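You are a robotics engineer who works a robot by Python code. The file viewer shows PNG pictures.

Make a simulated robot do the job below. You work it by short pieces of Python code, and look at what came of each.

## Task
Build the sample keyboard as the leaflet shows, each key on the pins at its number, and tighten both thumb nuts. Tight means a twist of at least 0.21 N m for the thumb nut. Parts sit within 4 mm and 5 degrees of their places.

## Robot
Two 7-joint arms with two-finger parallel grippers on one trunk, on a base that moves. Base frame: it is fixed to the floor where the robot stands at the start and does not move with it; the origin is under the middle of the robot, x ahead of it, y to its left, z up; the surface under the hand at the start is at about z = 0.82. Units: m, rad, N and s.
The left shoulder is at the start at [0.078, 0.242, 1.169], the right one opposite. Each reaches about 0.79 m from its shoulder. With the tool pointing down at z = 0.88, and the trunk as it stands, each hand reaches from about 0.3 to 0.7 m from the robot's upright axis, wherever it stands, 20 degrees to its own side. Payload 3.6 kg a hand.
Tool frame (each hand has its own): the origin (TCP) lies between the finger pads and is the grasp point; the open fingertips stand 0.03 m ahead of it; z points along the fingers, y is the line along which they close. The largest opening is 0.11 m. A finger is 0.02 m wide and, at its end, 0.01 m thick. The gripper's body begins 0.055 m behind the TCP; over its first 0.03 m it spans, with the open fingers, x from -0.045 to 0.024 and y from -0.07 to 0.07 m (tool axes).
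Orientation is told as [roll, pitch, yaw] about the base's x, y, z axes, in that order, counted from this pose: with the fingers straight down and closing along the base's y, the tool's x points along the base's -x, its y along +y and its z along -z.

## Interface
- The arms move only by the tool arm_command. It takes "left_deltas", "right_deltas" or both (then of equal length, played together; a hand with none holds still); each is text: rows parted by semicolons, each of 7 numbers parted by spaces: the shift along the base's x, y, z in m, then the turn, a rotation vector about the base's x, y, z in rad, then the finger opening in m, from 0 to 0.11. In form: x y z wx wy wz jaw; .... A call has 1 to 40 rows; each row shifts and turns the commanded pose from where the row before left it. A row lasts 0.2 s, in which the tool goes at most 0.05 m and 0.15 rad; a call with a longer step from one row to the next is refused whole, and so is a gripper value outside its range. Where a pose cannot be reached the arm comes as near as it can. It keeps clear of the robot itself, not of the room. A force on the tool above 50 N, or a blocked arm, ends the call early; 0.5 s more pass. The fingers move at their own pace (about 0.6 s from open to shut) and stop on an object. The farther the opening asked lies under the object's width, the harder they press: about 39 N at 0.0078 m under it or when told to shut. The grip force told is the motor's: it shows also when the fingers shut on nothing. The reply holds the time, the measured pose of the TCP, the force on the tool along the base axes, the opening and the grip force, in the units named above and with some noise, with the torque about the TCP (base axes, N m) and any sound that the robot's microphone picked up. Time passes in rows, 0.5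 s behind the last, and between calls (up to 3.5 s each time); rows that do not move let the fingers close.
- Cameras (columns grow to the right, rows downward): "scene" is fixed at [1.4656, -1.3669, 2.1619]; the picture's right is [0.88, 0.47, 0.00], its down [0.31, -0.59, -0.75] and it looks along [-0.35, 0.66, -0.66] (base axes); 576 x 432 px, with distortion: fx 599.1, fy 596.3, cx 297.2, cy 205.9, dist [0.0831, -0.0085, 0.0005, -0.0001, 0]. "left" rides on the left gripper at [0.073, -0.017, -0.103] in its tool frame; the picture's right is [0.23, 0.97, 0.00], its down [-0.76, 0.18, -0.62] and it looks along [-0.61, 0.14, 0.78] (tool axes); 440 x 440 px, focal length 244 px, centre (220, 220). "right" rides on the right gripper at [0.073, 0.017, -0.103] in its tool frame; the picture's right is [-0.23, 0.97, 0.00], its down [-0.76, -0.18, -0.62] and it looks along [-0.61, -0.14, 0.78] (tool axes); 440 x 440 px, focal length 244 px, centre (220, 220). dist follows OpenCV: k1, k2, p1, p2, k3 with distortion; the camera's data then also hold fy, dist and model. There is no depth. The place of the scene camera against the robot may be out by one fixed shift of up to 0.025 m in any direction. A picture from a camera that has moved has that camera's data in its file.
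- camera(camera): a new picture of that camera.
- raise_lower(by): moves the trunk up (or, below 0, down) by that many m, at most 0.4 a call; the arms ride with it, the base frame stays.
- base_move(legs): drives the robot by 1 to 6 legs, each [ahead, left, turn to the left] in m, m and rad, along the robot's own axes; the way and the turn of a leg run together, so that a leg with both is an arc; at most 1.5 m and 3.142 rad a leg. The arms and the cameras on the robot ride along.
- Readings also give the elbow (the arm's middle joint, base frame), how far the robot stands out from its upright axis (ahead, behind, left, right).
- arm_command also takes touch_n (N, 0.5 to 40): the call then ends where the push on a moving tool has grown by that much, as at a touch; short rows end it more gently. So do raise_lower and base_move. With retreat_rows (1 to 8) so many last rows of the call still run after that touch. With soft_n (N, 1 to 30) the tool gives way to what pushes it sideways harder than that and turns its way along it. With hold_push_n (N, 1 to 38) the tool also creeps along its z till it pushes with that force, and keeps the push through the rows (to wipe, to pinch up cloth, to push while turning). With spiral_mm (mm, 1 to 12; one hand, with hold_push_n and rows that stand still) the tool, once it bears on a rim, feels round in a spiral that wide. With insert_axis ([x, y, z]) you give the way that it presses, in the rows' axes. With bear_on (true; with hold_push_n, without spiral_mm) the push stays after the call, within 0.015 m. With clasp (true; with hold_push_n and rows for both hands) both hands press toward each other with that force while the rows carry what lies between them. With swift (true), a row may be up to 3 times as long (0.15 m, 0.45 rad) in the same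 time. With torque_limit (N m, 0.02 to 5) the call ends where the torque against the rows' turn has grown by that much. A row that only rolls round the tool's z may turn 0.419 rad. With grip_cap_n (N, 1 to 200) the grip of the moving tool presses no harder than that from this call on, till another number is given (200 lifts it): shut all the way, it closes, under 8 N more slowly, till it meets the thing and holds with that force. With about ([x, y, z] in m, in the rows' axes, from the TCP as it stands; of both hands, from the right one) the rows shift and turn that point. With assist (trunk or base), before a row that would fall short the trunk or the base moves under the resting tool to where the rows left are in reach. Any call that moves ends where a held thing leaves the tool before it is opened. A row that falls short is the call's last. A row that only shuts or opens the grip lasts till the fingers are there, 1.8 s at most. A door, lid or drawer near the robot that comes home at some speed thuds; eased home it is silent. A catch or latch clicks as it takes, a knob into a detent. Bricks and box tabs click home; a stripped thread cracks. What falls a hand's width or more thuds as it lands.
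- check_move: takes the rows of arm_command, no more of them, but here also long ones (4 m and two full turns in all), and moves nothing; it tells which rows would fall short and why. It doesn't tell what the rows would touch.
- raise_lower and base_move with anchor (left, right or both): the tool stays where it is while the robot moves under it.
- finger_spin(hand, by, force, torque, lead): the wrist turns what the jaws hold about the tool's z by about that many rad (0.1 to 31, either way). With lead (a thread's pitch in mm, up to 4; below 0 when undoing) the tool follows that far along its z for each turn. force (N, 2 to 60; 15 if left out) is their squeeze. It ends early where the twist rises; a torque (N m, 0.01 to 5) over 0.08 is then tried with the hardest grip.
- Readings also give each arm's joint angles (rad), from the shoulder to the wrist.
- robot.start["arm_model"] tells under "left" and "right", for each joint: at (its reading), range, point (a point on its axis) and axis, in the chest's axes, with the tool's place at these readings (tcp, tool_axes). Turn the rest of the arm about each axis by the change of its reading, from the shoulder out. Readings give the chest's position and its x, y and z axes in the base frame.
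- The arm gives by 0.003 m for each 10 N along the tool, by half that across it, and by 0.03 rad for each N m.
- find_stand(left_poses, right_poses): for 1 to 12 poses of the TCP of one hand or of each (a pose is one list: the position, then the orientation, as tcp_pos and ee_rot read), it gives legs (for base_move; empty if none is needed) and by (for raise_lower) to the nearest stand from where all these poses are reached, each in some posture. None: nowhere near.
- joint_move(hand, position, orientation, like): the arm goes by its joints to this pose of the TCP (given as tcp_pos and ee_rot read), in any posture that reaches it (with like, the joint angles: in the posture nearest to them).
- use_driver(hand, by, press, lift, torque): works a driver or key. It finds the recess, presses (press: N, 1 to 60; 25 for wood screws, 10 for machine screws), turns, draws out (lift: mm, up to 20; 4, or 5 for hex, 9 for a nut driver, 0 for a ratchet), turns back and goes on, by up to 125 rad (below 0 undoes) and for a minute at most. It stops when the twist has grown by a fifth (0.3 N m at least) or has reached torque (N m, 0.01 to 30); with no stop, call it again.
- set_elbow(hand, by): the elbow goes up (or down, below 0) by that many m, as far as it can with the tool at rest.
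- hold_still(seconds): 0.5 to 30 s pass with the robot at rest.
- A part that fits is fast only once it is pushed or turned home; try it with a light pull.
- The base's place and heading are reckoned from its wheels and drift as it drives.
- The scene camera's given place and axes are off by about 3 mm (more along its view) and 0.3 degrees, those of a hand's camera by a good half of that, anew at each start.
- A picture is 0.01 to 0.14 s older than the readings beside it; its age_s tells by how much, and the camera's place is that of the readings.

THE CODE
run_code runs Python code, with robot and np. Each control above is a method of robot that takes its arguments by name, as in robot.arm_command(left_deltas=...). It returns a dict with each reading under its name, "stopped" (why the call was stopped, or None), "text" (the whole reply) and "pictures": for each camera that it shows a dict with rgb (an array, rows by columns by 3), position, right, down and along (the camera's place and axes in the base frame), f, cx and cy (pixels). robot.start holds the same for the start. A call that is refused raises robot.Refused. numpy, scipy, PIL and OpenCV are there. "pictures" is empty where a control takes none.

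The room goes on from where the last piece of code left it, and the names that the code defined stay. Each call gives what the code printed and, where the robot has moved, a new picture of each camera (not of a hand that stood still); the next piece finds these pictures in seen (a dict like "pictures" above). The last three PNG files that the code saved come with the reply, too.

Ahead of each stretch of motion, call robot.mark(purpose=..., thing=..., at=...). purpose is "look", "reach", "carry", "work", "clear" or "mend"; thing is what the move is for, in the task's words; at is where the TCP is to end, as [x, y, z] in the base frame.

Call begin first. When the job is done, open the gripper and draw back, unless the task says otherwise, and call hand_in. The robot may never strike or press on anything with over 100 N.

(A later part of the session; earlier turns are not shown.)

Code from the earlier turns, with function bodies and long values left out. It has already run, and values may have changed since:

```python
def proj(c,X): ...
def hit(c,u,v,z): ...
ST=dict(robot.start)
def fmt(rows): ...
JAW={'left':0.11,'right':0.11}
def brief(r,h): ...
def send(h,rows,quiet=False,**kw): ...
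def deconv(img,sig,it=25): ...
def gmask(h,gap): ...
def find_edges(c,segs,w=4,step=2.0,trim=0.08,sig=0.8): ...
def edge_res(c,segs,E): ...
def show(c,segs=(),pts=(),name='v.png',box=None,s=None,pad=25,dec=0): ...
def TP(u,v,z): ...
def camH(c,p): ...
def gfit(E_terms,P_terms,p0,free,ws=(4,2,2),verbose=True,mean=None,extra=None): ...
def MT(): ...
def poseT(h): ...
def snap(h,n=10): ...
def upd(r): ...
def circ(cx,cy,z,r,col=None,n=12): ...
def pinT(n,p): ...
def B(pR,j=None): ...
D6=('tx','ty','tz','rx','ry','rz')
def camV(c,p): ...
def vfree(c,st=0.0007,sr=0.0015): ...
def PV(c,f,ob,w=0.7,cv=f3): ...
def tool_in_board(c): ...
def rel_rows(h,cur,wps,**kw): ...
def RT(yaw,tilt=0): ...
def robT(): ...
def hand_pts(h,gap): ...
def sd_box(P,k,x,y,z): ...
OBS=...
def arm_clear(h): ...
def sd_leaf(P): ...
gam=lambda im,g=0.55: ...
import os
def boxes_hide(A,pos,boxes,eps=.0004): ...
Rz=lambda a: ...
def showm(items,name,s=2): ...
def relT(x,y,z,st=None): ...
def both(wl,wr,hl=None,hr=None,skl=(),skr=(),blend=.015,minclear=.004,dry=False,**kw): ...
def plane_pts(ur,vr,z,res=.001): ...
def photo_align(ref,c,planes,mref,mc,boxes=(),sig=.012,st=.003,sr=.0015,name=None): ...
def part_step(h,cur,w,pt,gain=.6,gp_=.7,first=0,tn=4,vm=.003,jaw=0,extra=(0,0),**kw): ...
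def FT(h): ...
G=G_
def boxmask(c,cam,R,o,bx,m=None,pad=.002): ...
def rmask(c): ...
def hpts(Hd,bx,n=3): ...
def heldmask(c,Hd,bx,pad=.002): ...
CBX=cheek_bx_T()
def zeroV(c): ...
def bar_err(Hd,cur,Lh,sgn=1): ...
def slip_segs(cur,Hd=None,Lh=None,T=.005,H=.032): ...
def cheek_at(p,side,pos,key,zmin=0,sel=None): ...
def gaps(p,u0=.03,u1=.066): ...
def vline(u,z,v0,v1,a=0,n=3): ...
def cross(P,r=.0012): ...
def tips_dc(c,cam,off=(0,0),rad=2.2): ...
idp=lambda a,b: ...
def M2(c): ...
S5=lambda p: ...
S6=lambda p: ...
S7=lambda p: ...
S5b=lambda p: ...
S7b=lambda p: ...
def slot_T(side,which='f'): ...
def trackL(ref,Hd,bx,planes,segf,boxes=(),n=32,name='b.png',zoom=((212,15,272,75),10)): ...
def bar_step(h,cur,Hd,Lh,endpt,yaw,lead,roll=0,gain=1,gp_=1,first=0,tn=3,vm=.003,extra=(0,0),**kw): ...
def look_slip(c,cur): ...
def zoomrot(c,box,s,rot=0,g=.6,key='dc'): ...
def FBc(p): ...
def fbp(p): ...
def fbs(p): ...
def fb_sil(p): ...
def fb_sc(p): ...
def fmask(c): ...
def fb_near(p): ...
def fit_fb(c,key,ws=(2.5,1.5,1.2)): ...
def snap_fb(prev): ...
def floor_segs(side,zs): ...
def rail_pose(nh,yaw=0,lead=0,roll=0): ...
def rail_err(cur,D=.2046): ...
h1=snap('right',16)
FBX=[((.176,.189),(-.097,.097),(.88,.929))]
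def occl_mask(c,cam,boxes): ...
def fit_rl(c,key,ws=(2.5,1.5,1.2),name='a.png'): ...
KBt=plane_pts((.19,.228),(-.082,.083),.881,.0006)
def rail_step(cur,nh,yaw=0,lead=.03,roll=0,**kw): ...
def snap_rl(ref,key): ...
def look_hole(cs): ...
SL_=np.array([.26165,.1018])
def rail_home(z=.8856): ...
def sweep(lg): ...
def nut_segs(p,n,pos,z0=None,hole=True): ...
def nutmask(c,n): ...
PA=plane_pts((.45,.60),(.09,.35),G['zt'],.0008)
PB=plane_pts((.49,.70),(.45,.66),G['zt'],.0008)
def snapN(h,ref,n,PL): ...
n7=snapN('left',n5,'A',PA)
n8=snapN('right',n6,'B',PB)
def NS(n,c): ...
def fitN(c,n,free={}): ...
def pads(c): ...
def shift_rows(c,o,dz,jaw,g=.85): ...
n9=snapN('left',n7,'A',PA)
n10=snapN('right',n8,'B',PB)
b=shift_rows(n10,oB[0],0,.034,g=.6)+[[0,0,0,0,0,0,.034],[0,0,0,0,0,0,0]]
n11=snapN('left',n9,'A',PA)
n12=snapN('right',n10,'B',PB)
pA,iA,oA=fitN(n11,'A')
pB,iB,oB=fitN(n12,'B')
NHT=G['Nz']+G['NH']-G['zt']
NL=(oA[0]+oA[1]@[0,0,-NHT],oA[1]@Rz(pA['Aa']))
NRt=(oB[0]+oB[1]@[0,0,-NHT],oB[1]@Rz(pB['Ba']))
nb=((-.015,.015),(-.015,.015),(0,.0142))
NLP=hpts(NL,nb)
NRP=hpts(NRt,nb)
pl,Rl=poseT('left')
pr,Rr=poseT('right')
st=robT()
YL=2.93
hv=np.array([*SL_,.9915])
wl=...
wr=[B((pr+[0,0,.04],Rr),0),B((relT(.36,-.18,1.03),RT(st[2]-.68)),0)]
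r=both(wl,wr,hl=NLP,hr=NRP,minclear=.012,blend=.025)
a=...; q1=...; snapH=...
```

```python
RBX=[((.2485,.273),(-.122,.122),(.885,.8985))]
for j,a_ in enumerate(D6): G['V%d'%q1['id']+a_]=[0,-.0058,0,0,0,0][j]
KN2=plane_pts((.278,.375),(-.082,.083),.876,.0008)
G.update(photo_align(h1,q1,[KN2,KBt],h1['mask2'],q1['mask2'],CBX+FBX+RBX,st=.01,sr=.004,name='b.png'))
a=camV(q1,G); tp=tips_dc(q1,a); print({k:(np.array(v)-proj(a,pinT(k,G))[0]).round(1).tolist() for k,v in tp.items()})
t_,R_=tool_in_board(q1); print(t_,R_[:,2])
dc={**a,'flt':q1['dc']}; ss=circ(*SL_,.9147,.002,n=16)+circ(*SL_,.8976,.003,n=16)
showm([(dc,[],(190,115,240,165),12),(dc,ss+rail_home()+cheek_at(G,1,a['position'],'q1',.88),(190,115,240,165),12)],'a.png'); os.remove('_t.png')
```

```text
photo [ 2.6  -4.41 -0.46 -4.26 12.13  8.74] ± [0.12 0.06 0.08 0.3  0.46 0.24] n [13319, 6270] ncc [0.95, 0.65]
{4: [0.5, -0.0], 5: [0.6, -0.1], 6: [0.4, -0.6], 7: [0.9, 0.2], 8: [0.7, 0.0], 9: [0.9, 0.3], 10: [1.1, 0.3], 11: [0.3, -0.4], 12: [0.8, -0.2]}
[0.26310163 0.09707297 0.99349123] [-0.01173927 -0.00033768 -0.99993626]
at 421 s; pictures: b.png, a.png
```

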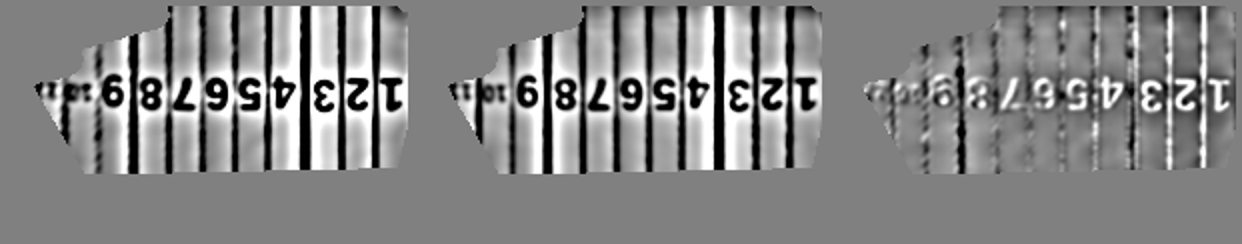

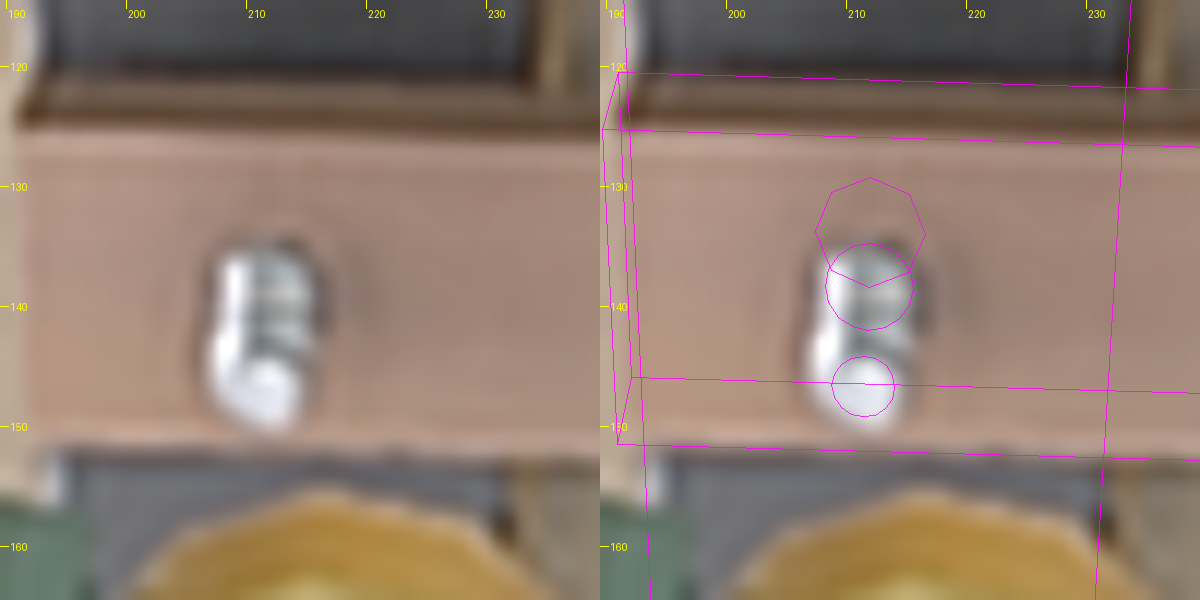

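```python
def case_segs(pos,key):
    sg=[s for s in cheek_at(G,1,pos,key,.88)+cheek_at(G,-1,pos,key,.88) if np.linalg.norm(s[1]-s[0])>.0035]
    out=[]
    for s in sg:
        n=max(1,int(np.linalg.norm(s[1]-s[0])/.01)); 
        for i in range(n):
            a_,b_=s[0]+(s[1]-s[0])*i/n,s[0]+(s[1]-s[0])*(i+1)/n
            if not boxes_hide(np.array([a_,b_]),pos,FBX+RBX).any(): out.append((a_,b_))
    return out
ph={k:G[k] for k in vfree(q1)}
sg=case_segs(a['position'],'q1')+[(np.array([u0,G['W'],G['zb']]),np.array([u0+.03,G['W'],G['zb']])) for u0 in(.30,.33,.36)]
fr=vfree(q1,.004,.005); cb={**q1,'mask':q1['mask2']}
p=gfit([(lambda p:camV(cb,p),lambda p:sg,.3)],[PV(q1,pinT,tp,.6,idp)],G,fr,ws=(2,1.5,1.2),mean={**{k:0 for k in fr},'V186ty':-.005,'V186rz':.008})
for P_ in(G,p):
    a=camV(q1,P_); s_=hit(a,211.4,147.3,.9147); G0=dict(G); G.update(P_); t_,R_=tool_in_board(q1); G.update(G0); print('stud',(s_*1000).round(2),'nut hole',((t_+R_@NL[0])*1000).round(2),'axis',(R_@NL[1][:,2]*1000).round(1))
show({**a,'rgb':gam(q1['dc'],.6)},sg,[pinT(i,G) for i in tp],name='a.png',box=(150,0,440,280),s=4); print(poseT('left'))
```

```text
V186tx 0.18±0.72, V186ty -5.49±0.74, V186tz 0.91±0.59, V186rx 0.94±2.63, V186ry 2.33±3.35, V186rz 7.06±1.34
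  n/med: [(165, 0.2), (18, 0.25)]
stud [261.18 101.83 914.7 ] nut hole [262.64  97.04 958.88] axis [ 10.   -5.8 999.9]
stud [260.28 101.85 914.7 ] nut hole [261.57  96.8  959.52] axis [  0.2 -11.  999.9]
(array([0.26174672, 0.10256109, 0.9930629 ]), array([[ 0.97857195, -0.20590471,  0.00043942],
       [-0.2059048 , -0.97856386,  0.00399755],
       [-0.00039311, -0.00400237, -0.99999191]]))
at 421 s; pictures: a.png
```

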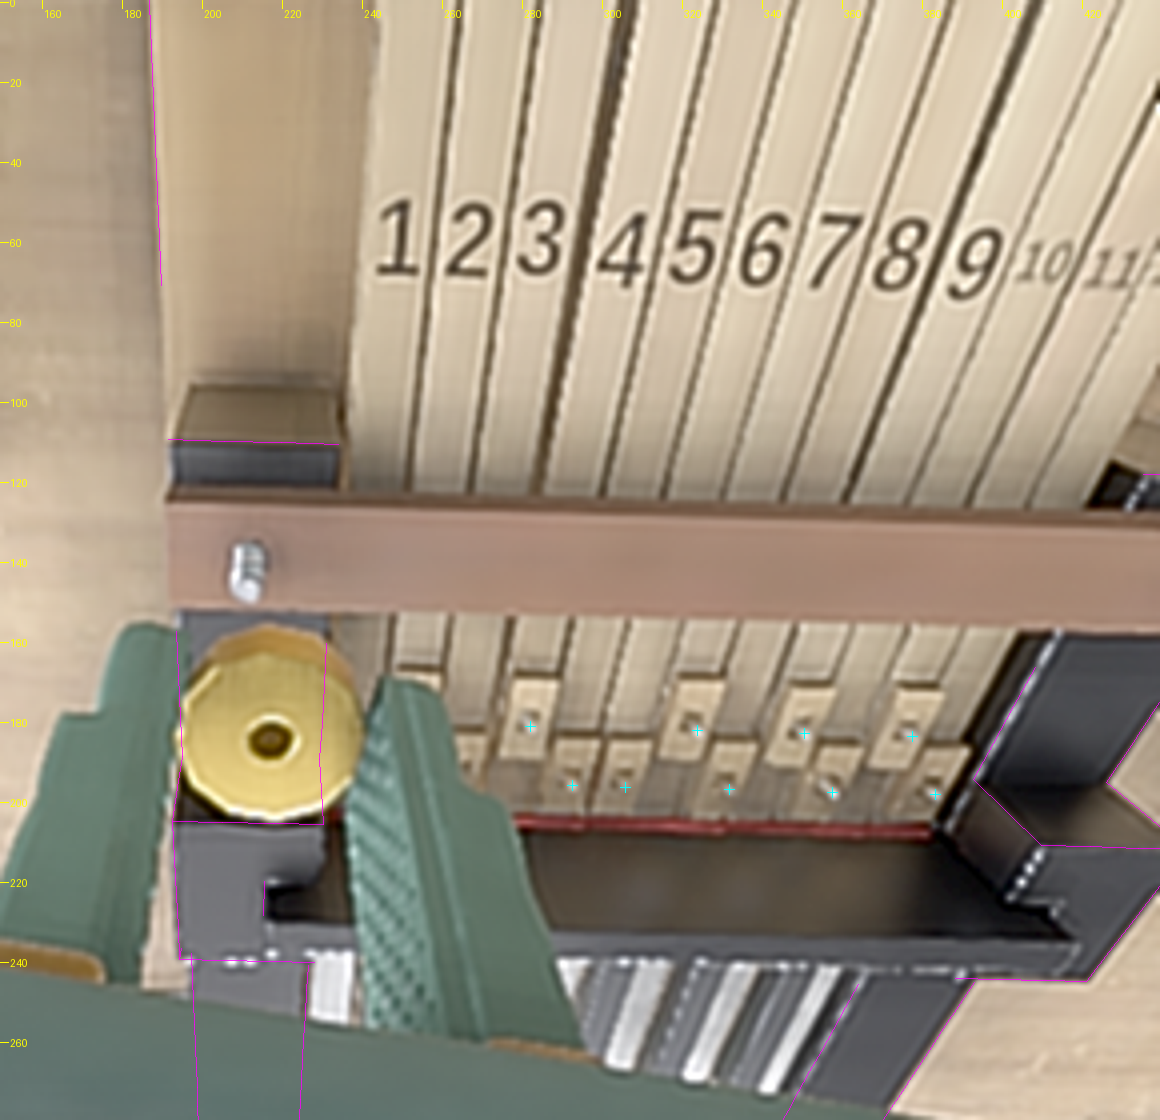

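```python
G.update(p); SQ=hit(camV(q1,G),211.4,147.3,.9147); cur=tool_in_board(q1)
def nut_step(h,cur,Hd,hb,yaw,**kw):
    R=RT(yaw); return part_step(h,cur,(np.array(hb)-R@Hd[0],R),Hd[0],**kw)
def yaw_of(R): return float(np.arctan2(-R[1,0],-R[0,0]))
TLq=plane_pts((.12,.24),(.14,.26),G['zt'],.001); TLq2=plane_pts((.24,.40),(.132,.178),G['zt'],.001)
def track_nut(h,ref,Hd,S,planes):
    c=snapH(h,Hd)
    for j,a_ in enumerate(D6): G['V%d'%c['id']+a_]=G['V%d'%ref['id']+a_] if j<3 or j==5 else 0.
    G.update(photo_align(ref,c,planes,ref['mask2'],c['mask2'],CBX+FBX+RBX,st=.01,sr=.006)); t_,R_=tool_in_board(c)
    print('hole off stud',((t_+R_@Hd[0]-S)*1000).round(2),'axis at stud top',((t_+R_[:,2]*(t_[2]-S[2])-S)[:2]*1000).round(2),'tool z',R_[:2,2].round(4),'TCP z',t_[2].round(4)); return c,(t_,R_)
YL=yaw_of(cur[1]); print(YL)
R=RT(YL); w=(SQ+[0,0,.004]-R@NL[0],R)
rows=rel_rows('left',cur,[(w[0]+[0,0,.022],R,0)],n=1)+[[0,0,-.012,0,0,0,0],[0,0,-.007,0,0,0,0],[0,0,-.003,0,0,0,0]]
r=send('left',rows)
q2,cur=track_nut('left',q1,NL,SQ,[KN2,KBt,TLq])
a=camV(q2,G); show({**a,'rgb':gam(q2['dc'],.6)},case_segs(a['position'],'q2')+rail_home(),[pinT(i,G) for i in range(1,13)],name='a.png',box=(130,0,440,280),s=3)
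```

```text
2.941269879781476
left t 421.7 pos [0.6264, -0.0019, 0.9537] rot [-0.004, 0.001, 2.521] F [-0.2, 0.0, -0.2] T [-0.01, -0.01, -0.03] gap 0.027 grip 38.4 stopped: None
    left joints allow a turn about the tool's z of: [3.84, -2.269] | stops so far: 1, the hardest at 63 N
view 187
force [-0.2 -0.1 -0.2] torque [-0.01 -0.01 -0.03]
photo [-1.28 -5.3   0.09 -1.3   2.18  6.04] ± [0.06 0.04 0.06 0.22 0.25 0.14] n [11801, 10979, 7821] ncc [0.99, 0.91, 0.98]
hole off stud [0.4  0.49 2.46] axis at stud top [0.45 0.52] tool z [0.0001 0.0028] TCP z 0.9518
at 422 s; pictures: scene, left, a.png
```

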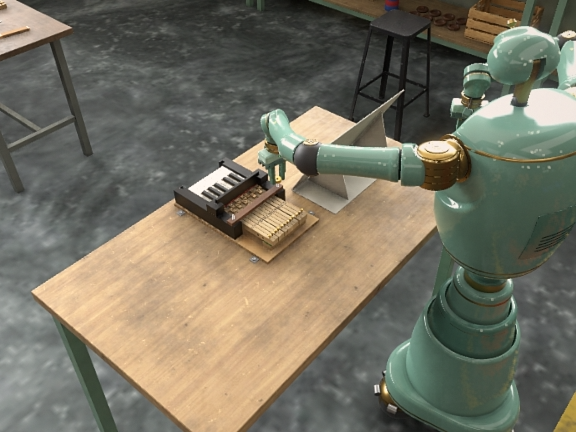

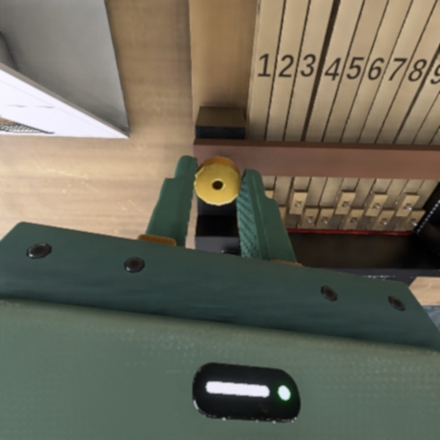

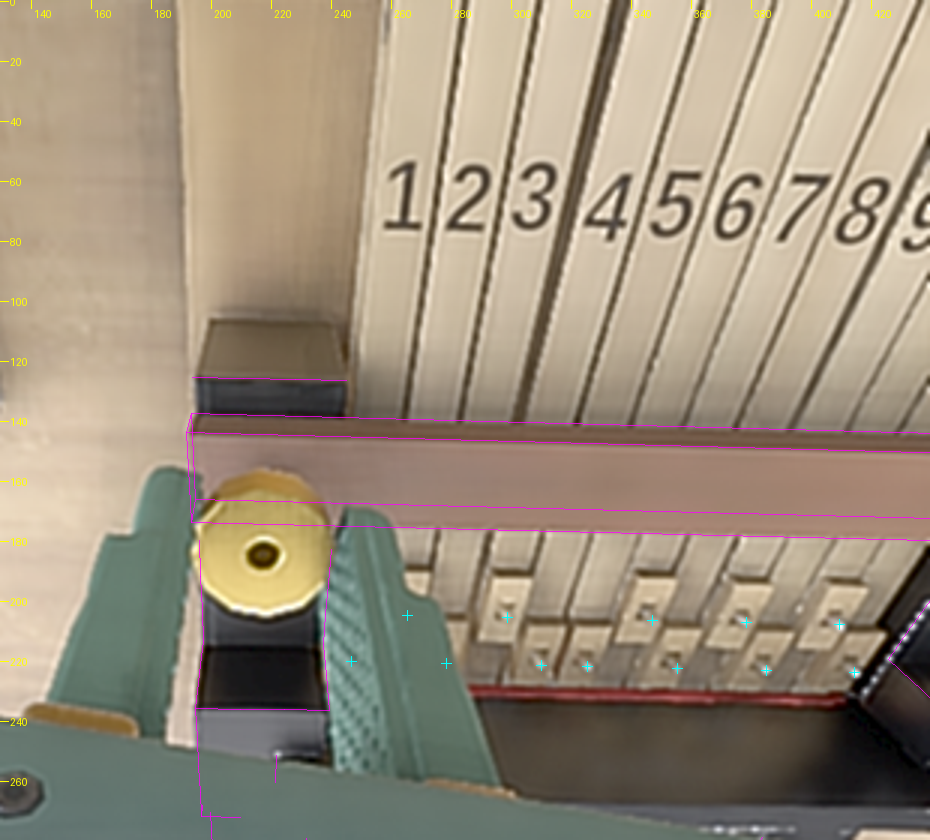

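```python
r=send('left',[[*(MT().T@[-.00012,-.00015,-.001]),0,0,0,0]]+[[0,0,-.001,0,0,0,0]]*9,touch_n=3)
q3,cur=track_nut('left',q1,NL,SQ,[KN2,KBt,TLq])
def look_nut(cs,name='a.png'):
    showm([({**camH(c_,G),'flt':c_['dc']},[],(175,140,265,225),6) for c_ in cs],name); os.remove('_t.png')
look_nut([q2,q3])
```

```text
left t 424.1 pos [0.6264, -0.0027, 0.9413] rot [-0.004, 0.001, 2.521] F [0.6, -0.2, -1.7] T [-0.02, 0.01, -0.04] gap 0.027 grip 38.8 stopped: None
    left joints allow a turn about the tool's z of: [3.84, -2.269] | stops so far: 1, the hardest at 63 N
view 188
force [ 0.6  0.1 -1.7] torque [-0.02  0.   -0.04]
photo [ 0.57 -4.77 -0.14 -0.5   0.98  7.41] ± [0.06 0.04 0.06 0.24 0.28 0.16] n [10685, 10918, 7688] ncc [0.99, 0.9, 0.97]
hole off stud [ 0.32  0.08 -7.37] axis at stud top [0.37 0.08] tool z [0.0001 0.0027] TCP z 0.9419
at 424 s; pictures: scene, left, a.png
```

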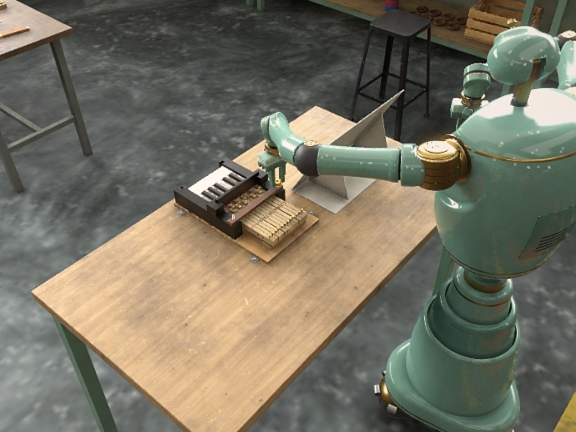

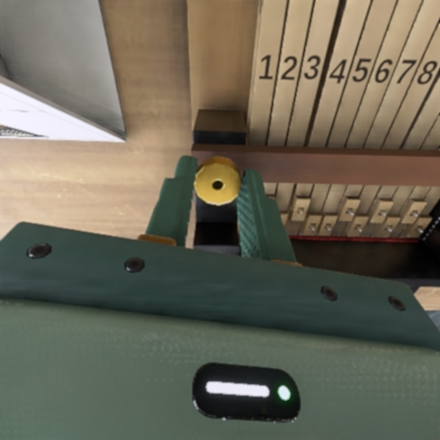

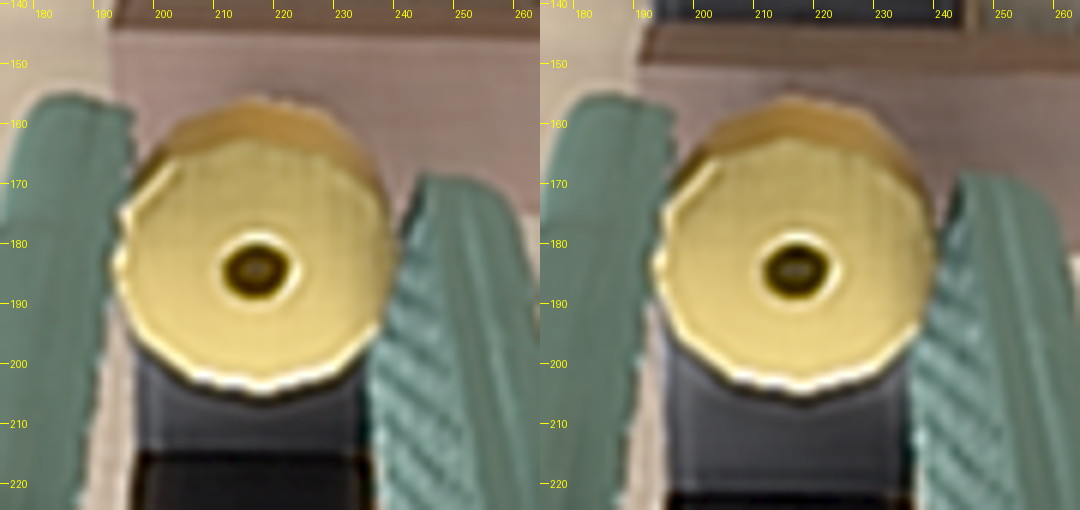

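```python
r=send('left',[[0,0,-.001,0,0,0,0]]*9,touch_n=4); print(r['text'][-400:])
q4,cur=track_nut('left',q1,NL,SQ,[KN2,KBt,TLq]); look_nut([q3,q4])
```

```text
left t 426.6 pos [0.627, -0.0034, 0.9369] rot [-0.004, 0.001, 2.521] F [1.2, -1.4, 0.9] T [-0.03, -0.01, -0.02] gap 0.027 grip 38.7 stopped: stopped in row 9 (left hand): the force on the tool changed by as much as was asked; the commanded pose now lies on the row's line, as far along as the tool got
    left joints allow a turn about the tool's z of: [3.84, -2.269] | stops so far: 1, the hardest at 63 N | stopped in row 9 (left hand): the force on the tool changed by as much as was asked; the commanded pose now lies on the row's line, as far along as the tool got
1.3141, -0.0849, 2.377]
stands out: [0.611, 0.296, 0.526, 0.521]
chest position: [1.2891, -0.0581, 1.2479]
chest axes: [[-0.7176, 0.6893, -0.0991], [-0.6928, -0.7212, 0.0001], [-0.0714, 0.0688, 0.9951]]
stops so far: 1, the hardest at 63 N
stopped in row 9 (left hand): the force on the tool changed by as much as was asked; the commanded pose now lies on the row's line, as far along as the tool got
view 189
force [ 1.7 -0.8  0.9] torque [-0.02 -0.02 -0.02]
photo [-0.53 -4.98 -0.36 -0.7   0.86  5.45] ± [0.06 0.04 0.06 0.24 0.29 0.16] n [10485, 10731, 7257] ncc [0.99, 0.88, 0.97]
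hole off stud [  0.47   0.09 -13.13] axis at stud top [0.51 0.07] tool z [0.0006 0.0033] TCP z 0.9362
at 427 s; pictures: scene, left, a.png
```

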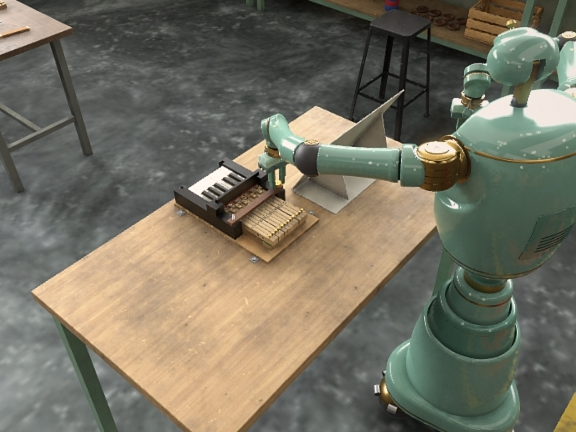

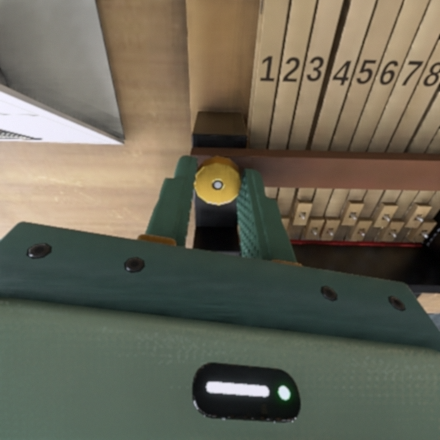

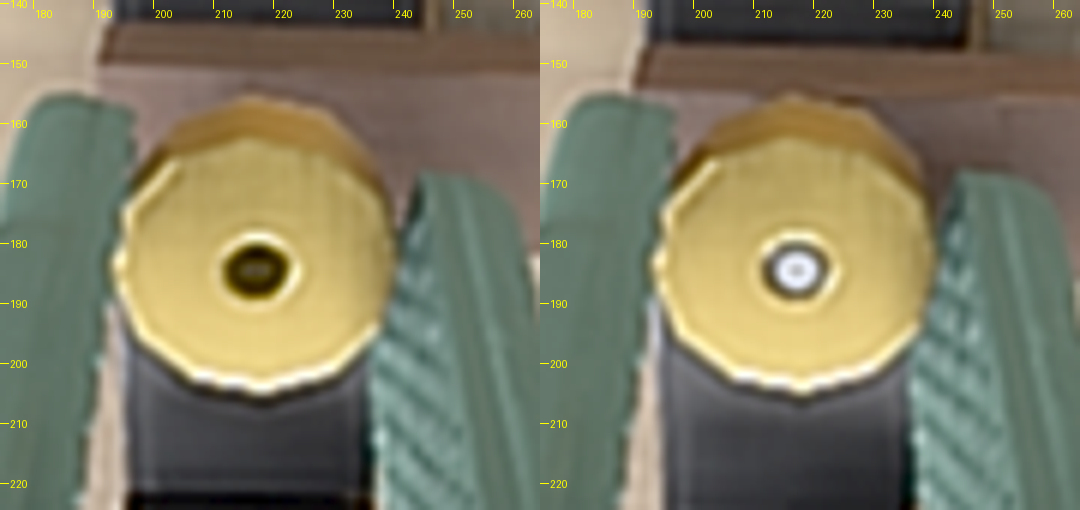

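```python
def spin_clear(h,P):
    best={}
    for y in np.arange(0,6.28,.1):
        Q=P+hand_pts(h,.037)@RT(y).T
        for k,d in {'leaf':sd_leaf(Q).min(),**{k:sd_box(Q,*OBS[k]).min() for k in('CLb','CRb','fall','rail')}}.items(): best[k]=min(best.get(k,9),d)
    print({k:round(v*1000) for k,v in best.items()})
spin_clear('left',np.array([*SQ[:2],.932]))
robot.mark(purpose='work',thing='left thumb nut',at=TP(*SQ[:2],.932).tolist())
r=upd(robot.finger_spin(hand='left',by=6.3,force=15,torque=0.3,lead=1.0)); print(r['text']); JAW['left']=ST['left_finger_gap']
```

```text
{'leaf': 23, 'CLb': 18, 'CRb': 133, 'fall': 30, 'rail': 4}
time_s: 443.8
left_tcp_pos: [0.6279, -0.0036, 0.9341]
left_ee_rot: [-0.002, -0.003, -0.651]
left_wrist_force: [-0.6, -0.2, -0.6]
left_mean force: [0.0, 0.26, -0.06]
left_torque: [0.0, 0.0, -0.03]
left_finger_gap: 0.0422
left_finger_force: 0.1
left_joint angles: [1.141, 0.812, -1.005, 1.115, 1.785, -1.89, -2.215]
left_elbow: [0.8153, -0.2282, 1.1416]
right_tcp_pos: [1.1794, 0.2948, 1.0298]
right_ee_rot: [0.004, -0.002, 1.7]
right_wrist_force: [0.1, 0.6, -0.7]
right_mean force: [-0.02, -0.11, -0.5]
right_torque: [-0.02, -0.01, -0.01]
right_finger_gap: 0.0271
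right_finger_force: 39.1
right_joint angles: [1.841, 0.826, -1.861, 2.253, -2.077, 1.637, -1.546]
right_elbow: [1.4222, 0.4427, 1.2787]
trunk travel left (down, up): [-0.36, 0.403]
robot x, y, heading: [1.3141, -0.0849, 2.375]
stands out: [0.65, 0.296, 0.525, 0.521]
chest position: [1.2887, -0.058, 1.2482]
chest axes: [[-0.7176, 0.6894, -0.0992], [-0.6928, -0.7211, 0.0], [-0.0716, 0.0687, 0.9951]]
stops so far: 1, the hardest at 63 N
fingers rolled: 6.301
strokes: 3
at 444 s; pictures: scene, left
```

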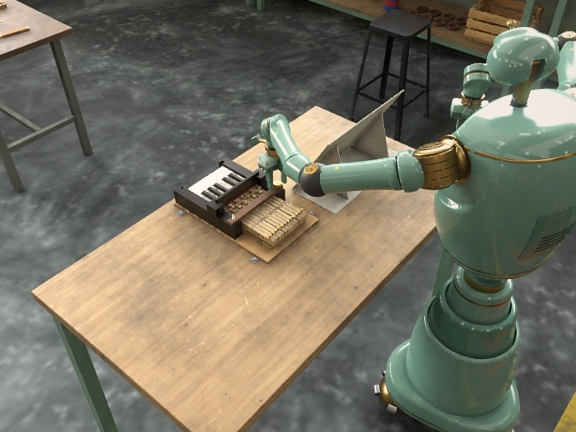

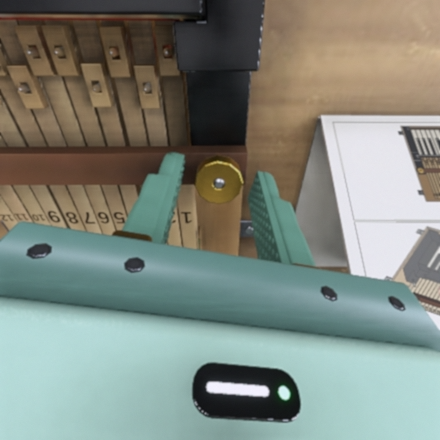

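```python
arm_clear('left')
def nut_view(h,guess=(0,-.005,0)):
    c=snap(h,32 if h=='left' else 16); c['dc']=deconv(c['flt'],1.0,12).astype(float) if h=='left' else c['flt']
    c['mask2']=boxmask(c,camH(c,G),np.eye(3),np.zeros(3),((-.016,.016),(-.016,.016),(.018,.036)),pad=.001); zeroV(c)
    for j in range(3): G['V%d'%c['id']+D6[j]]=guess[j]
    return c
q5=nut_view('left'); G['V%drz'%q5['id']]=.006; a=camV(q5,G)
sg=case_segs(a['position'],'q5'); tp=tips_dc(q5,a,rad=3)
fr=vfree(q5,.003,.005); cb={**q5,'mask':q5['mask2']}
p=gfit([(lambda p:camV(cb,p),lambda p:sg,.3)],[PV(q5,pinT,tp,.6,idp)],G,fr,ws=(3,1.5,1.2),mean={k:G[k] for k in fr}); G.update(p); a=camV(q5,G)
print(tool_in_board(q5)[0])
show({**a,'rgb':gam(q5['dc'],.6)},sg+rail_home(),[pinT(i,G) for i in tp],name='a.png',box=(0,0,300,250),s=4)
look_nut([q4,q5],'b.png')
```

```text
elbow [ 0.52 -0.02  1.14] arm axis to leaflet 0.14 q [1.141, 0.812, -1.005, 1.115, 1.785, -1.89, -2.215]
view 190
V190tx 0.96±0.54, V190ty -6.49±0.52, V190tz 0.40±0.38, V190rx 2.49±3.52, V190ry 1.90±4.09, V190rz 3.03±1.73
  n/med: [(103, 0.25), (14, 0.13)]
[0.2618878  0.10095201 0.93447356]
at 444 s; pictures: a.png, b.png
```

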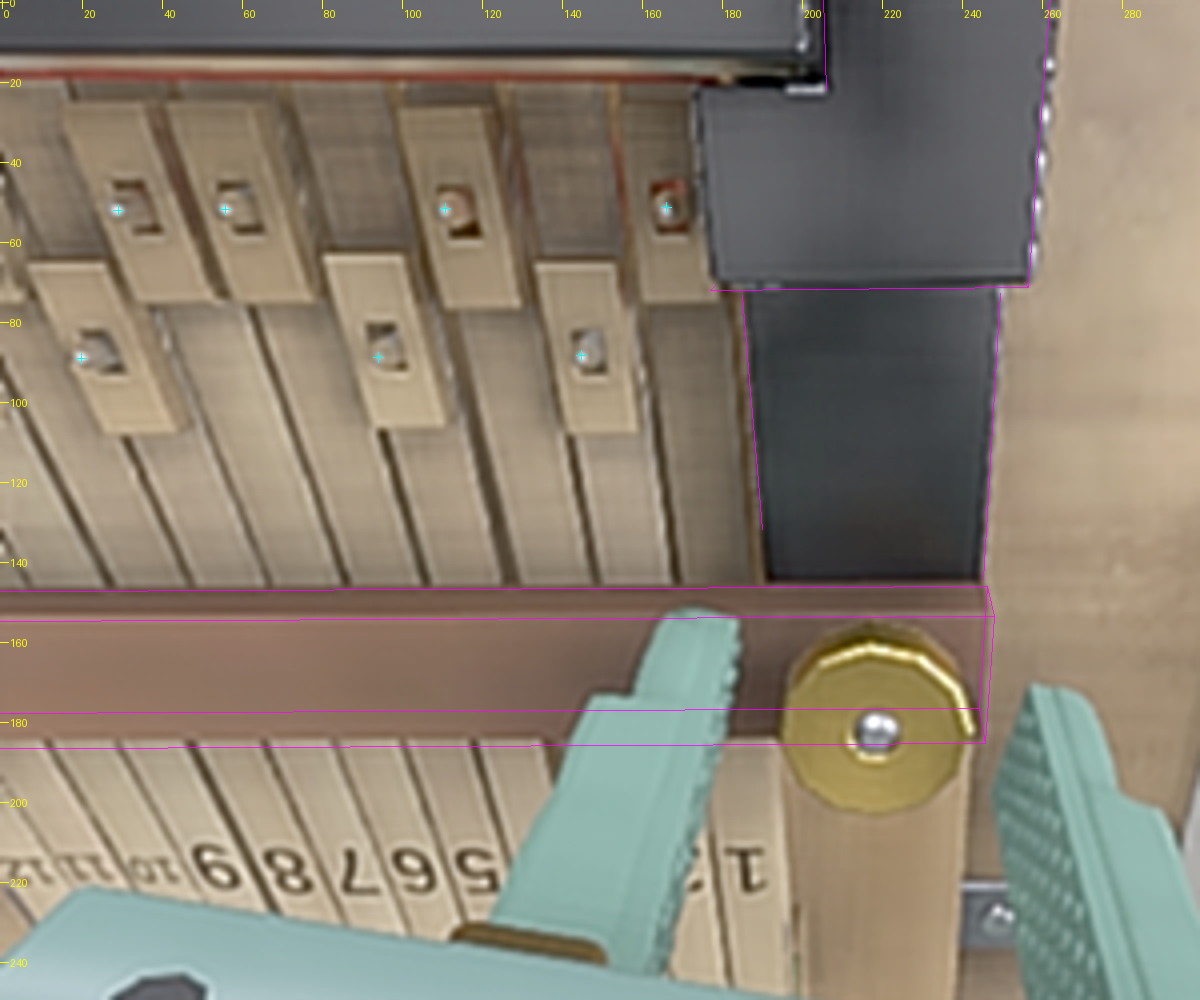

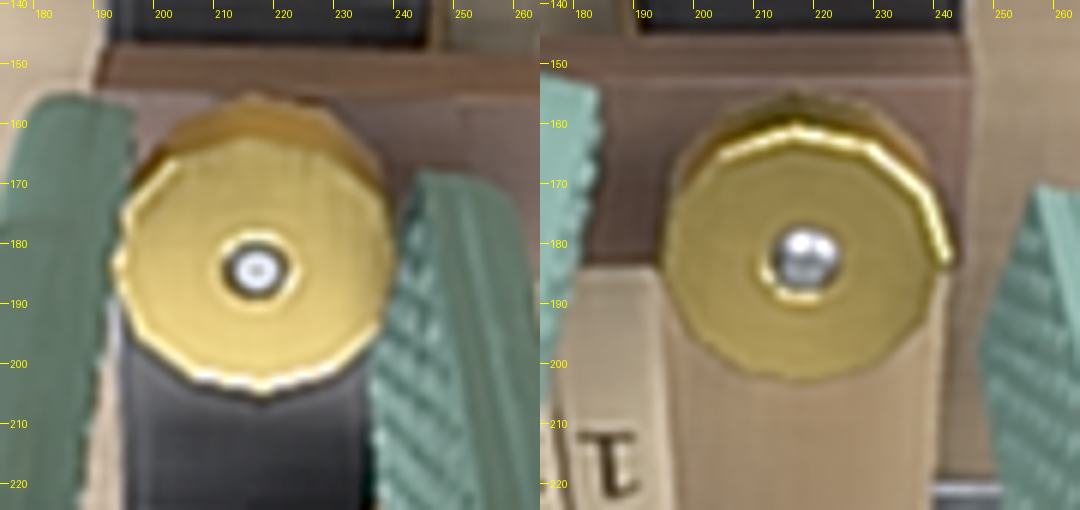

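```python
r=upd(robot.finger_spin(hand='left',by=31,force=15,torque=0.3,lead=1.0)); print([l for l in r['text'].split('\n') if l.startswith('left') or not any(l.startswith(k) for k in('right','chest','trunk','robot','stands'))]); JAW['left']=ST['left_finger_gap']; arm_clear('left')
q6=nut_view('left',(0.0005,-.006,0)); look_nut([q5,q6],'b.png')
```

```text
['time_s: 510.1', 'left_tcp_pos: [0.6274, -0.0031, 0.9322]', 'left_ee_rot: [-0.01, -0.003, -1.002]', 'left_wrist_force: [-0.5, -0.4, 0.3]', 'left_mean force: [-0.44, 0.43, 0.23]', 'left_torque: [0.03, -0.02, -0.03]', 'left_finger_gap: 0.0423', 'left_finger_force: 0.0', 'left_joint angles: [1.014, 0.733, -0.728, 1.115, 1.662, -2.04, -2.545]', 'left_elbow: [0.8243, -0.2134, 1.1129]', 'stops so far: 1, the hardest at 63 N', 'fingers rolled: 19.199', 'strokes: 7']
elbow [ 0.53 -0.01  1.11] arm axis to leaflet 0.131 q [1.014, 0.733, -0.728, 1.115, 1.662, -2.04, -2.545]
view 191
at 510 s; pictures: scene, left, b.png
```

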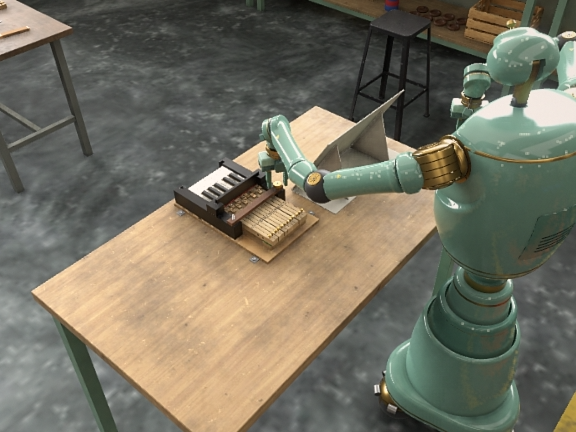

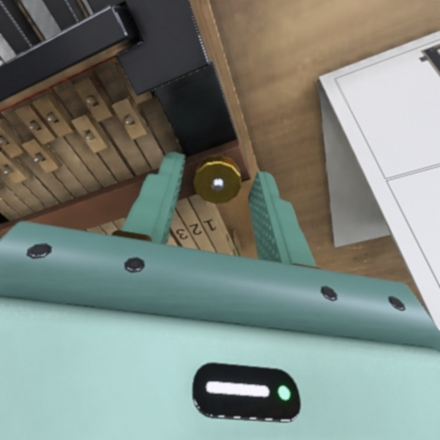

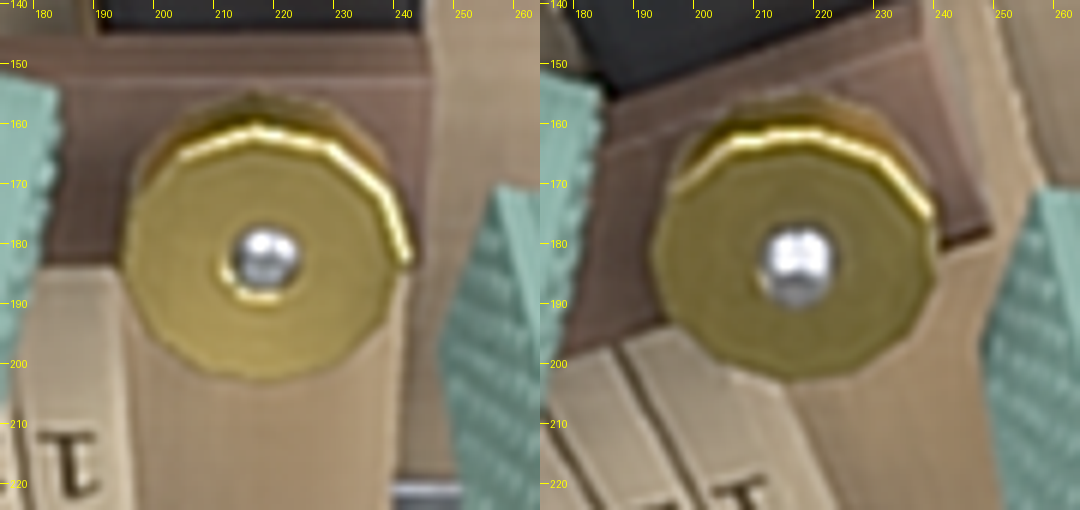

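```python
print(r['stopped']); print({k:v for k,v in r.items() if k not in('pictures','text') and not k.startswith(('left','right','chest'))}); print(r['text'][-500:])
```

```text
None
{'stopped': None, 'time_s': 510.1, 'trunk travel left (down, up)': [-0.361, 0.403], 'robot x, y, heading': [1.3141, -0.0849, 2.375], 'stands out': [0.653, 0.296, 0.512, 0.521], 'stops so far': '1, the hardest at 63 N', 'fingers rolled': 19.199, 'strokes': 7}
]
right_finger_gap: 0.0271
right_finger_force: 39.0
right_joint angles: [1.841, 0.826, -1.861, 2.253, -2.077, 1.637, -1.546]
right_elbow: [1.4222, 0.4427, 1.2787]
trunk travel left (down, up): [-0.361, 0.403]
robot x, y, heading: [1.3141, -0.0849, 2.375]
stands out: [0.653, 0.296, 0.512, 0.521]
chest position: [1.2887, -0.058, 1.2482]
chest axes: [[-0.7176, 0.6894, -0.0993], [-0.6928, -0.7211, 0.0], [-0.0716, 0.0687, 0.9951]]
stops so far: 1, the hardest at 63 N
fingers rolled: 19.199
strokes: 7
at 510 s; pictures: none, as the robot has not moved
```

```python
def spin(h,by,tq=.3,force=15,lead=1.0):
    t0=ST['time_s']; r=upd(robot.finger_spin(hand=h,by=by,force=force,torque=tq,lead=lead)); JAW[h]=ST[h+'_finger_gap']; o='right' if h=='left' else 'left'
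    print('dt',round(r['time_s']-t0,1),'stopped:',r['stopped']); print([l for l in r['text'].split('\n') if not any(l.startswith(k) for k in(o,'chest','trunk','robot','stands'))]); arm_clear(h); return r
r=spin('left',12.6)
q7=nut_view('left',(0.0005,-.006,0)); look_nut([q6,q7],'b.png')
```

```text
dt 58.9 stopped: None
['time_s: 569.0', 'left_tcp_pos: [0.6263, -0.0016, 0.9317]', 'left_ee_rot: [0.019, 0.019, 2.118]', 'left_wrist_force: [0.2, -0.4, 0.0]', 'left_mean force: [0.05, -0.11, -0.39]', 'left_torque: [-0.02, 0.01, -0.03]', 'left_finger_gap: 0.0391', 'left_finger_force: 0.0', 'left_joint angles: [1.056, 0.74, -0.806, 1.089, 1.684, -2.014, 0.571]', 'left_elbow: [0.8208, -0.2139, 1.1213]', 'stops so far: 1, the hardest at 63 N', 'fingers rolled: 12.601', 'strokes: 6']
elbow [ 0.52 -0.01  1.12] arm axis to leaflet 0.13 q [1.056, 0.74, -0.806, 1.089, 1.684, -2.014, 0.571]
view 192
at 569 s; pictures: scene, left, b.png
```

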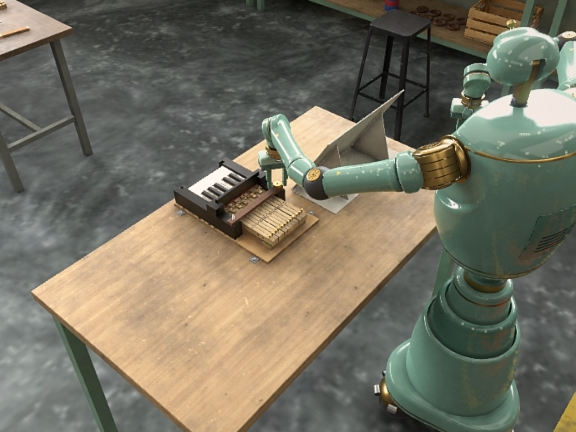

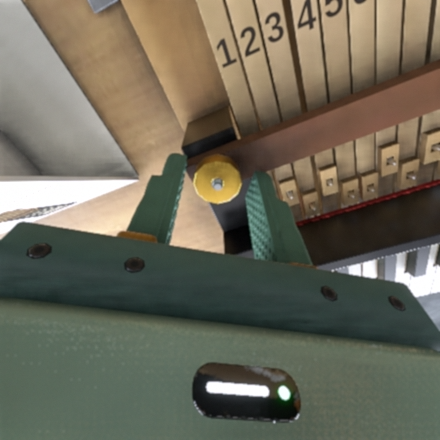

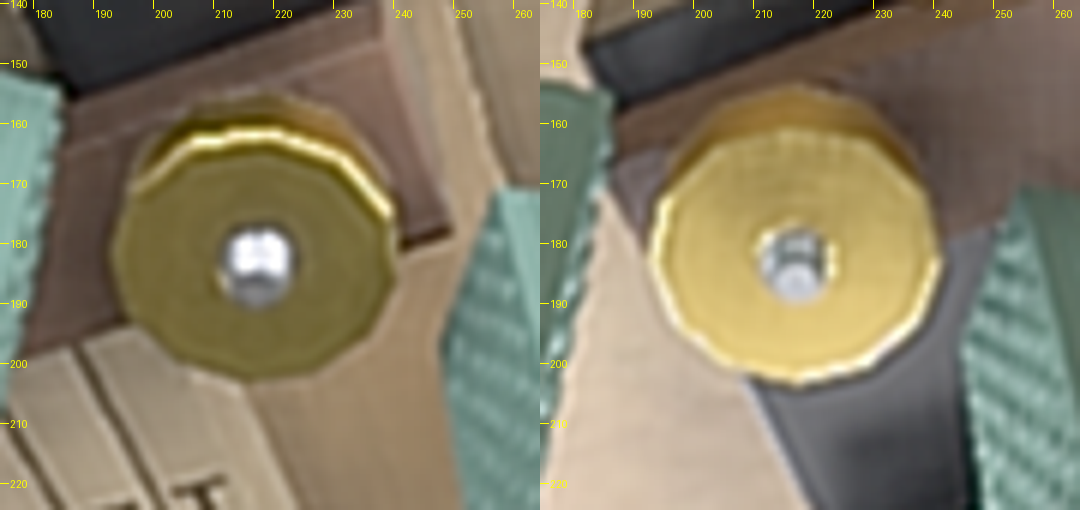

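```python
def locate_case(c,key,ws=(3,1.5,1.2)):
    a=camV(c,G); sg=case_segs(a['position'],key); tp=tips_dc(c,a,rad=3); fr=vfree(c,.003,.005); cb={**c,'mask':c['mask2']}
    G.update(gfit([(lambda p:camV(cb,p),lambda p:sg,.3)],[PV(c,pinT,tp,.6,idp)] if tp else [],G,fr,ws=ws,mean={k:G[k] for k in fr})); return camV(c,G)
def nut_on_stud(c,S):
    a=camV(c,G); ps=a['position']; best=None
    t_,R_=tool_in_board(c); uv0=(217,183) if c['hand']=='left' else (220,187); q=hit(a,*uv0,.912)
    for an in np.arange(0,.52,.105):
        p0={**G,'Cu':q[0],'Cv':q[1],'Ca':an,'Nz':.912-G['NH']}; sg=lambda p:nut_segs(p,'C',ps,z0=p['Nz'],hole=False)[:12]
        cb={**c,'mask':gmask(c['hand'],c['gap'])}
        p=gfit([(lambda p:camV(cb,p),sg,1)],[],p0,{'Cu':.002,'Cv':.002,'Ca':.1,'Nz':.004},ws=(3,1.5),verbose=False)
        E=find_edges(camV(cb,p),sg(p),1.5); e=np.mean(np.minimum(np.abs(edge_res(camV(cb,p),sg(p),E)),1))
        if best is None or e<best[0]: best=(e,p)
    p=best[1]; top=np.array([p['Cu'],p['Cv'],p['Nz']+p['NH']]); d=top-ps; k=((S[:2]-ps[:2])@d[:2])/(d[:2]@d[:2]); z2=ps[2]+d[2]*k
    print(c['id'],'res',round(best[0],2),'top by size',(top*1000).round(2),'top on stud axis z',round(z2*1000,2),'angle',round(p['Ca']%(np.pi/6),3),'tool',(t_*1000).round(1),(R_[:2,2]*1000).round(0))
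    uv=proj(a,top)[0].astype(int); return ({**a,'flt':c['dc']},sg(p)+circ(*S[:2],.9147,.002,n=12),(uv[0]-28,uv[1]-32,uv[0]+28,uv[1]+26),7)
for c_,k_ in((q6,'q6'),(q7,'q7')): G['V%drz'%c_['id']]=.005; locate_case(c_,k_)
its=[nut_on_stud(c_,np.array([.2606,.1019])) for c_ in(q4,q5,q6,q7)]; showm(its,'a.png'); os.remove('_t.png')
```

```text
V191tx 1.64±0.54, V191ty -6.34±0.41, V191tz 0.61±0.56, V191rx 2.08±3.36, V191ry 7.83±4.37, V191rz -1.86±2.15
  n/med: [(131, 0.28), (6, 0.47)]
V192tx 0.63±0.64, V192ty -5.24±0.86, V192tz 0.17±0.70, V192rx 2.21±4.05, V192ry 0.62±4.59, V192rz 5.89±2.75
  n/med: [(40, 0.13), (12, 0.13)]
189 res 0.13 top by size [260.79 101.93 915.83] top on stud axis z 915.51 angle 0.359 tool [260.8 101.8 936.2] [1. 3.]
190 res 0.32 top by size [260.96 101.79 912.98] top on stud axis z 913.61 angle 0.299 tool [261.9 101.  934.5] [-3. -0.]
191 res 0.16 top by size [261.15 101.71 912.12] top on stud axis z 913.14 angle 0.352 tool [263.2 101.2 931.4] [-11.  -7.]
192 res 0.18 top by size [261.11 101.81 912.07] top on stud axis z 911.17 angle 0.413 tool [259.5 102.8 931.6] [  4. -26.]
at 569 s; pictures: a.png
```

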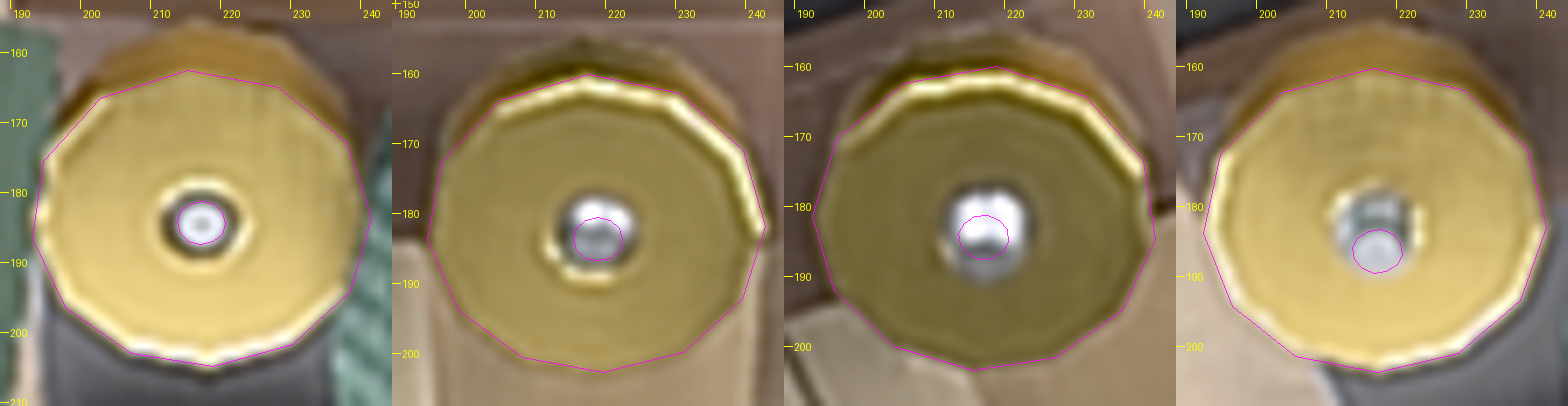

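```python
SN=np.array([.2609,.1018]); cur=tool_in_board(q7); Y=.413+4*np.pi/6
rows=rel_rows('left',cur,[(np.array([*SN,.9322]),RT(Y),.036)],n=2,ease=False); print(np.round(rows,4))
r=send('left',rows)
q8=nut_view('left',(0.0005,-.0055,0)); G['V%drz'%q8['id']]=.005; locate_case(q8,'q7'); showm([nut_on_stud(q8,SN)],'a.png'); os.remove('_t.png')
```

```text
[[ 0.0004 -0.0007  0.0003  0.0125 -0.0034 -0.0141  0.0376]
 [ 0.0004 -0.0007  0.0003  0.0125 -0.0034 -0.0141  0.036 ]]
left t 569.9 pos [0.6272, -0.0017, 0.9324] rot [0.001, 0.0, 2.093] F [0.3, 0.4, -0.1] T [0.01, 0.02, 0.03] gap 0.0367 grip 0.1 stopped: None
    left joints allow a turn about the tool's z of: [3.491, -2.443] | stops so far: 1, the hardest at 63 N
view 193
V193tx 0.15±0.64, V193ty -4.81±0.87, V193tz 0.00±0.69, V193rx 0.95±4.07, V193ry -0.47±4.58, V193rz 8.48±2.92
  n/med: [(36, 0.08), (12, 0.26)]
193 res 0.19 top by size [260.89 102.09 911.58] top on stud axis z 911.79 angle 0.415 tool [261.1 102.7 932.2] [2. 1.]
at 570 s; pictures: scene, left, a.png
```

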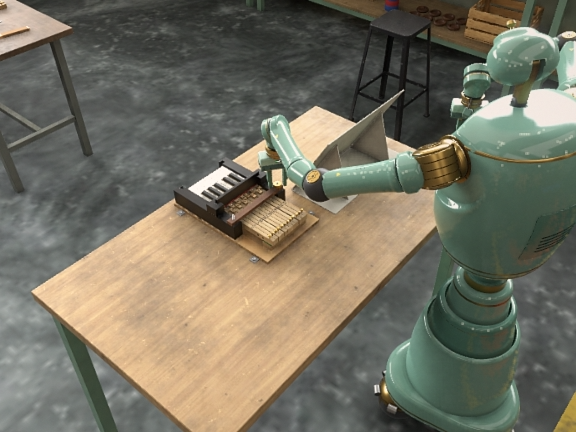

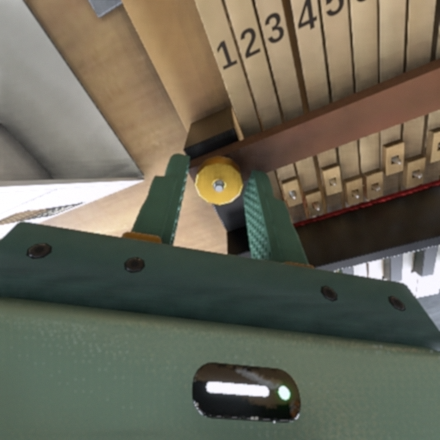

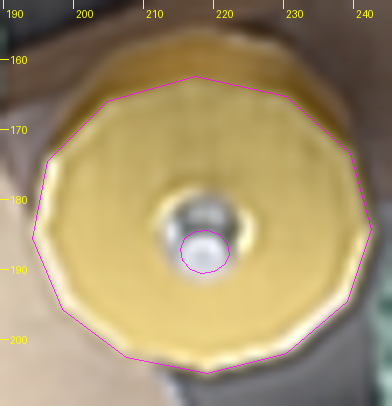

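```python
def meanT(h,n=1):
    return np.array(ST[h+'_torque'])
r=send('left',[[0,0,0,0,0,0,0]]); T0=ST['left_torque'][2]; y0=ST['left_ee_rot'][2]
r=send('left',[[0,0,0,0,0,-.006,0]]*10,torque_limit=.26); print('turned',round(ST['left_ee_rot'][2]-y0,3),'Tz',T0,'->',ST['left_torque'][2]); print(r['text'][-250:])
```

```text
left t 570.5 pos [0.6274, -0.0023, 0.9334] rot [0.0, 0.001, 2.084] F [-2.9, 0.3, 1.1] T [-0.03, 0.02, -0.01] gap 0.0267 grip 39.2 stopped: None
    left joints allow a turn about the tool's z of: [3.491, -2.443] | stops so far: 1, the hardest at 63 N
left t 573.4 pos [0.6275, -0.0026, 0.9333] rot [-0.001, 0.0, 2.036] F [-2.9, -2.2, 2.0] T [-0.03, 0.06, 0.24] gap 0.0267 grip 38.8 stopped: None
    left joints allow a turn about the tool's z of: [3.491, -2.443] | stops so far: 1, the hardest at 63 N
turned -0.048 Tz -0.01 -> 0.24
, y, heading: [1.3141, -0.0849, 2.377]
stands out: [0.612, 0.296, 0.515, 0.521]
chest position: [1.2901, -0.0579, 1.2467]
chest axes: [[-0.7176, 0.6894, -0.099], [-0.6928, -0.7212, 0.0], [-0.0713, 0.0686, 0.9951]]
stops so far: 1, the hardest at 63 N
at 573 s; pictures: scene, left
```

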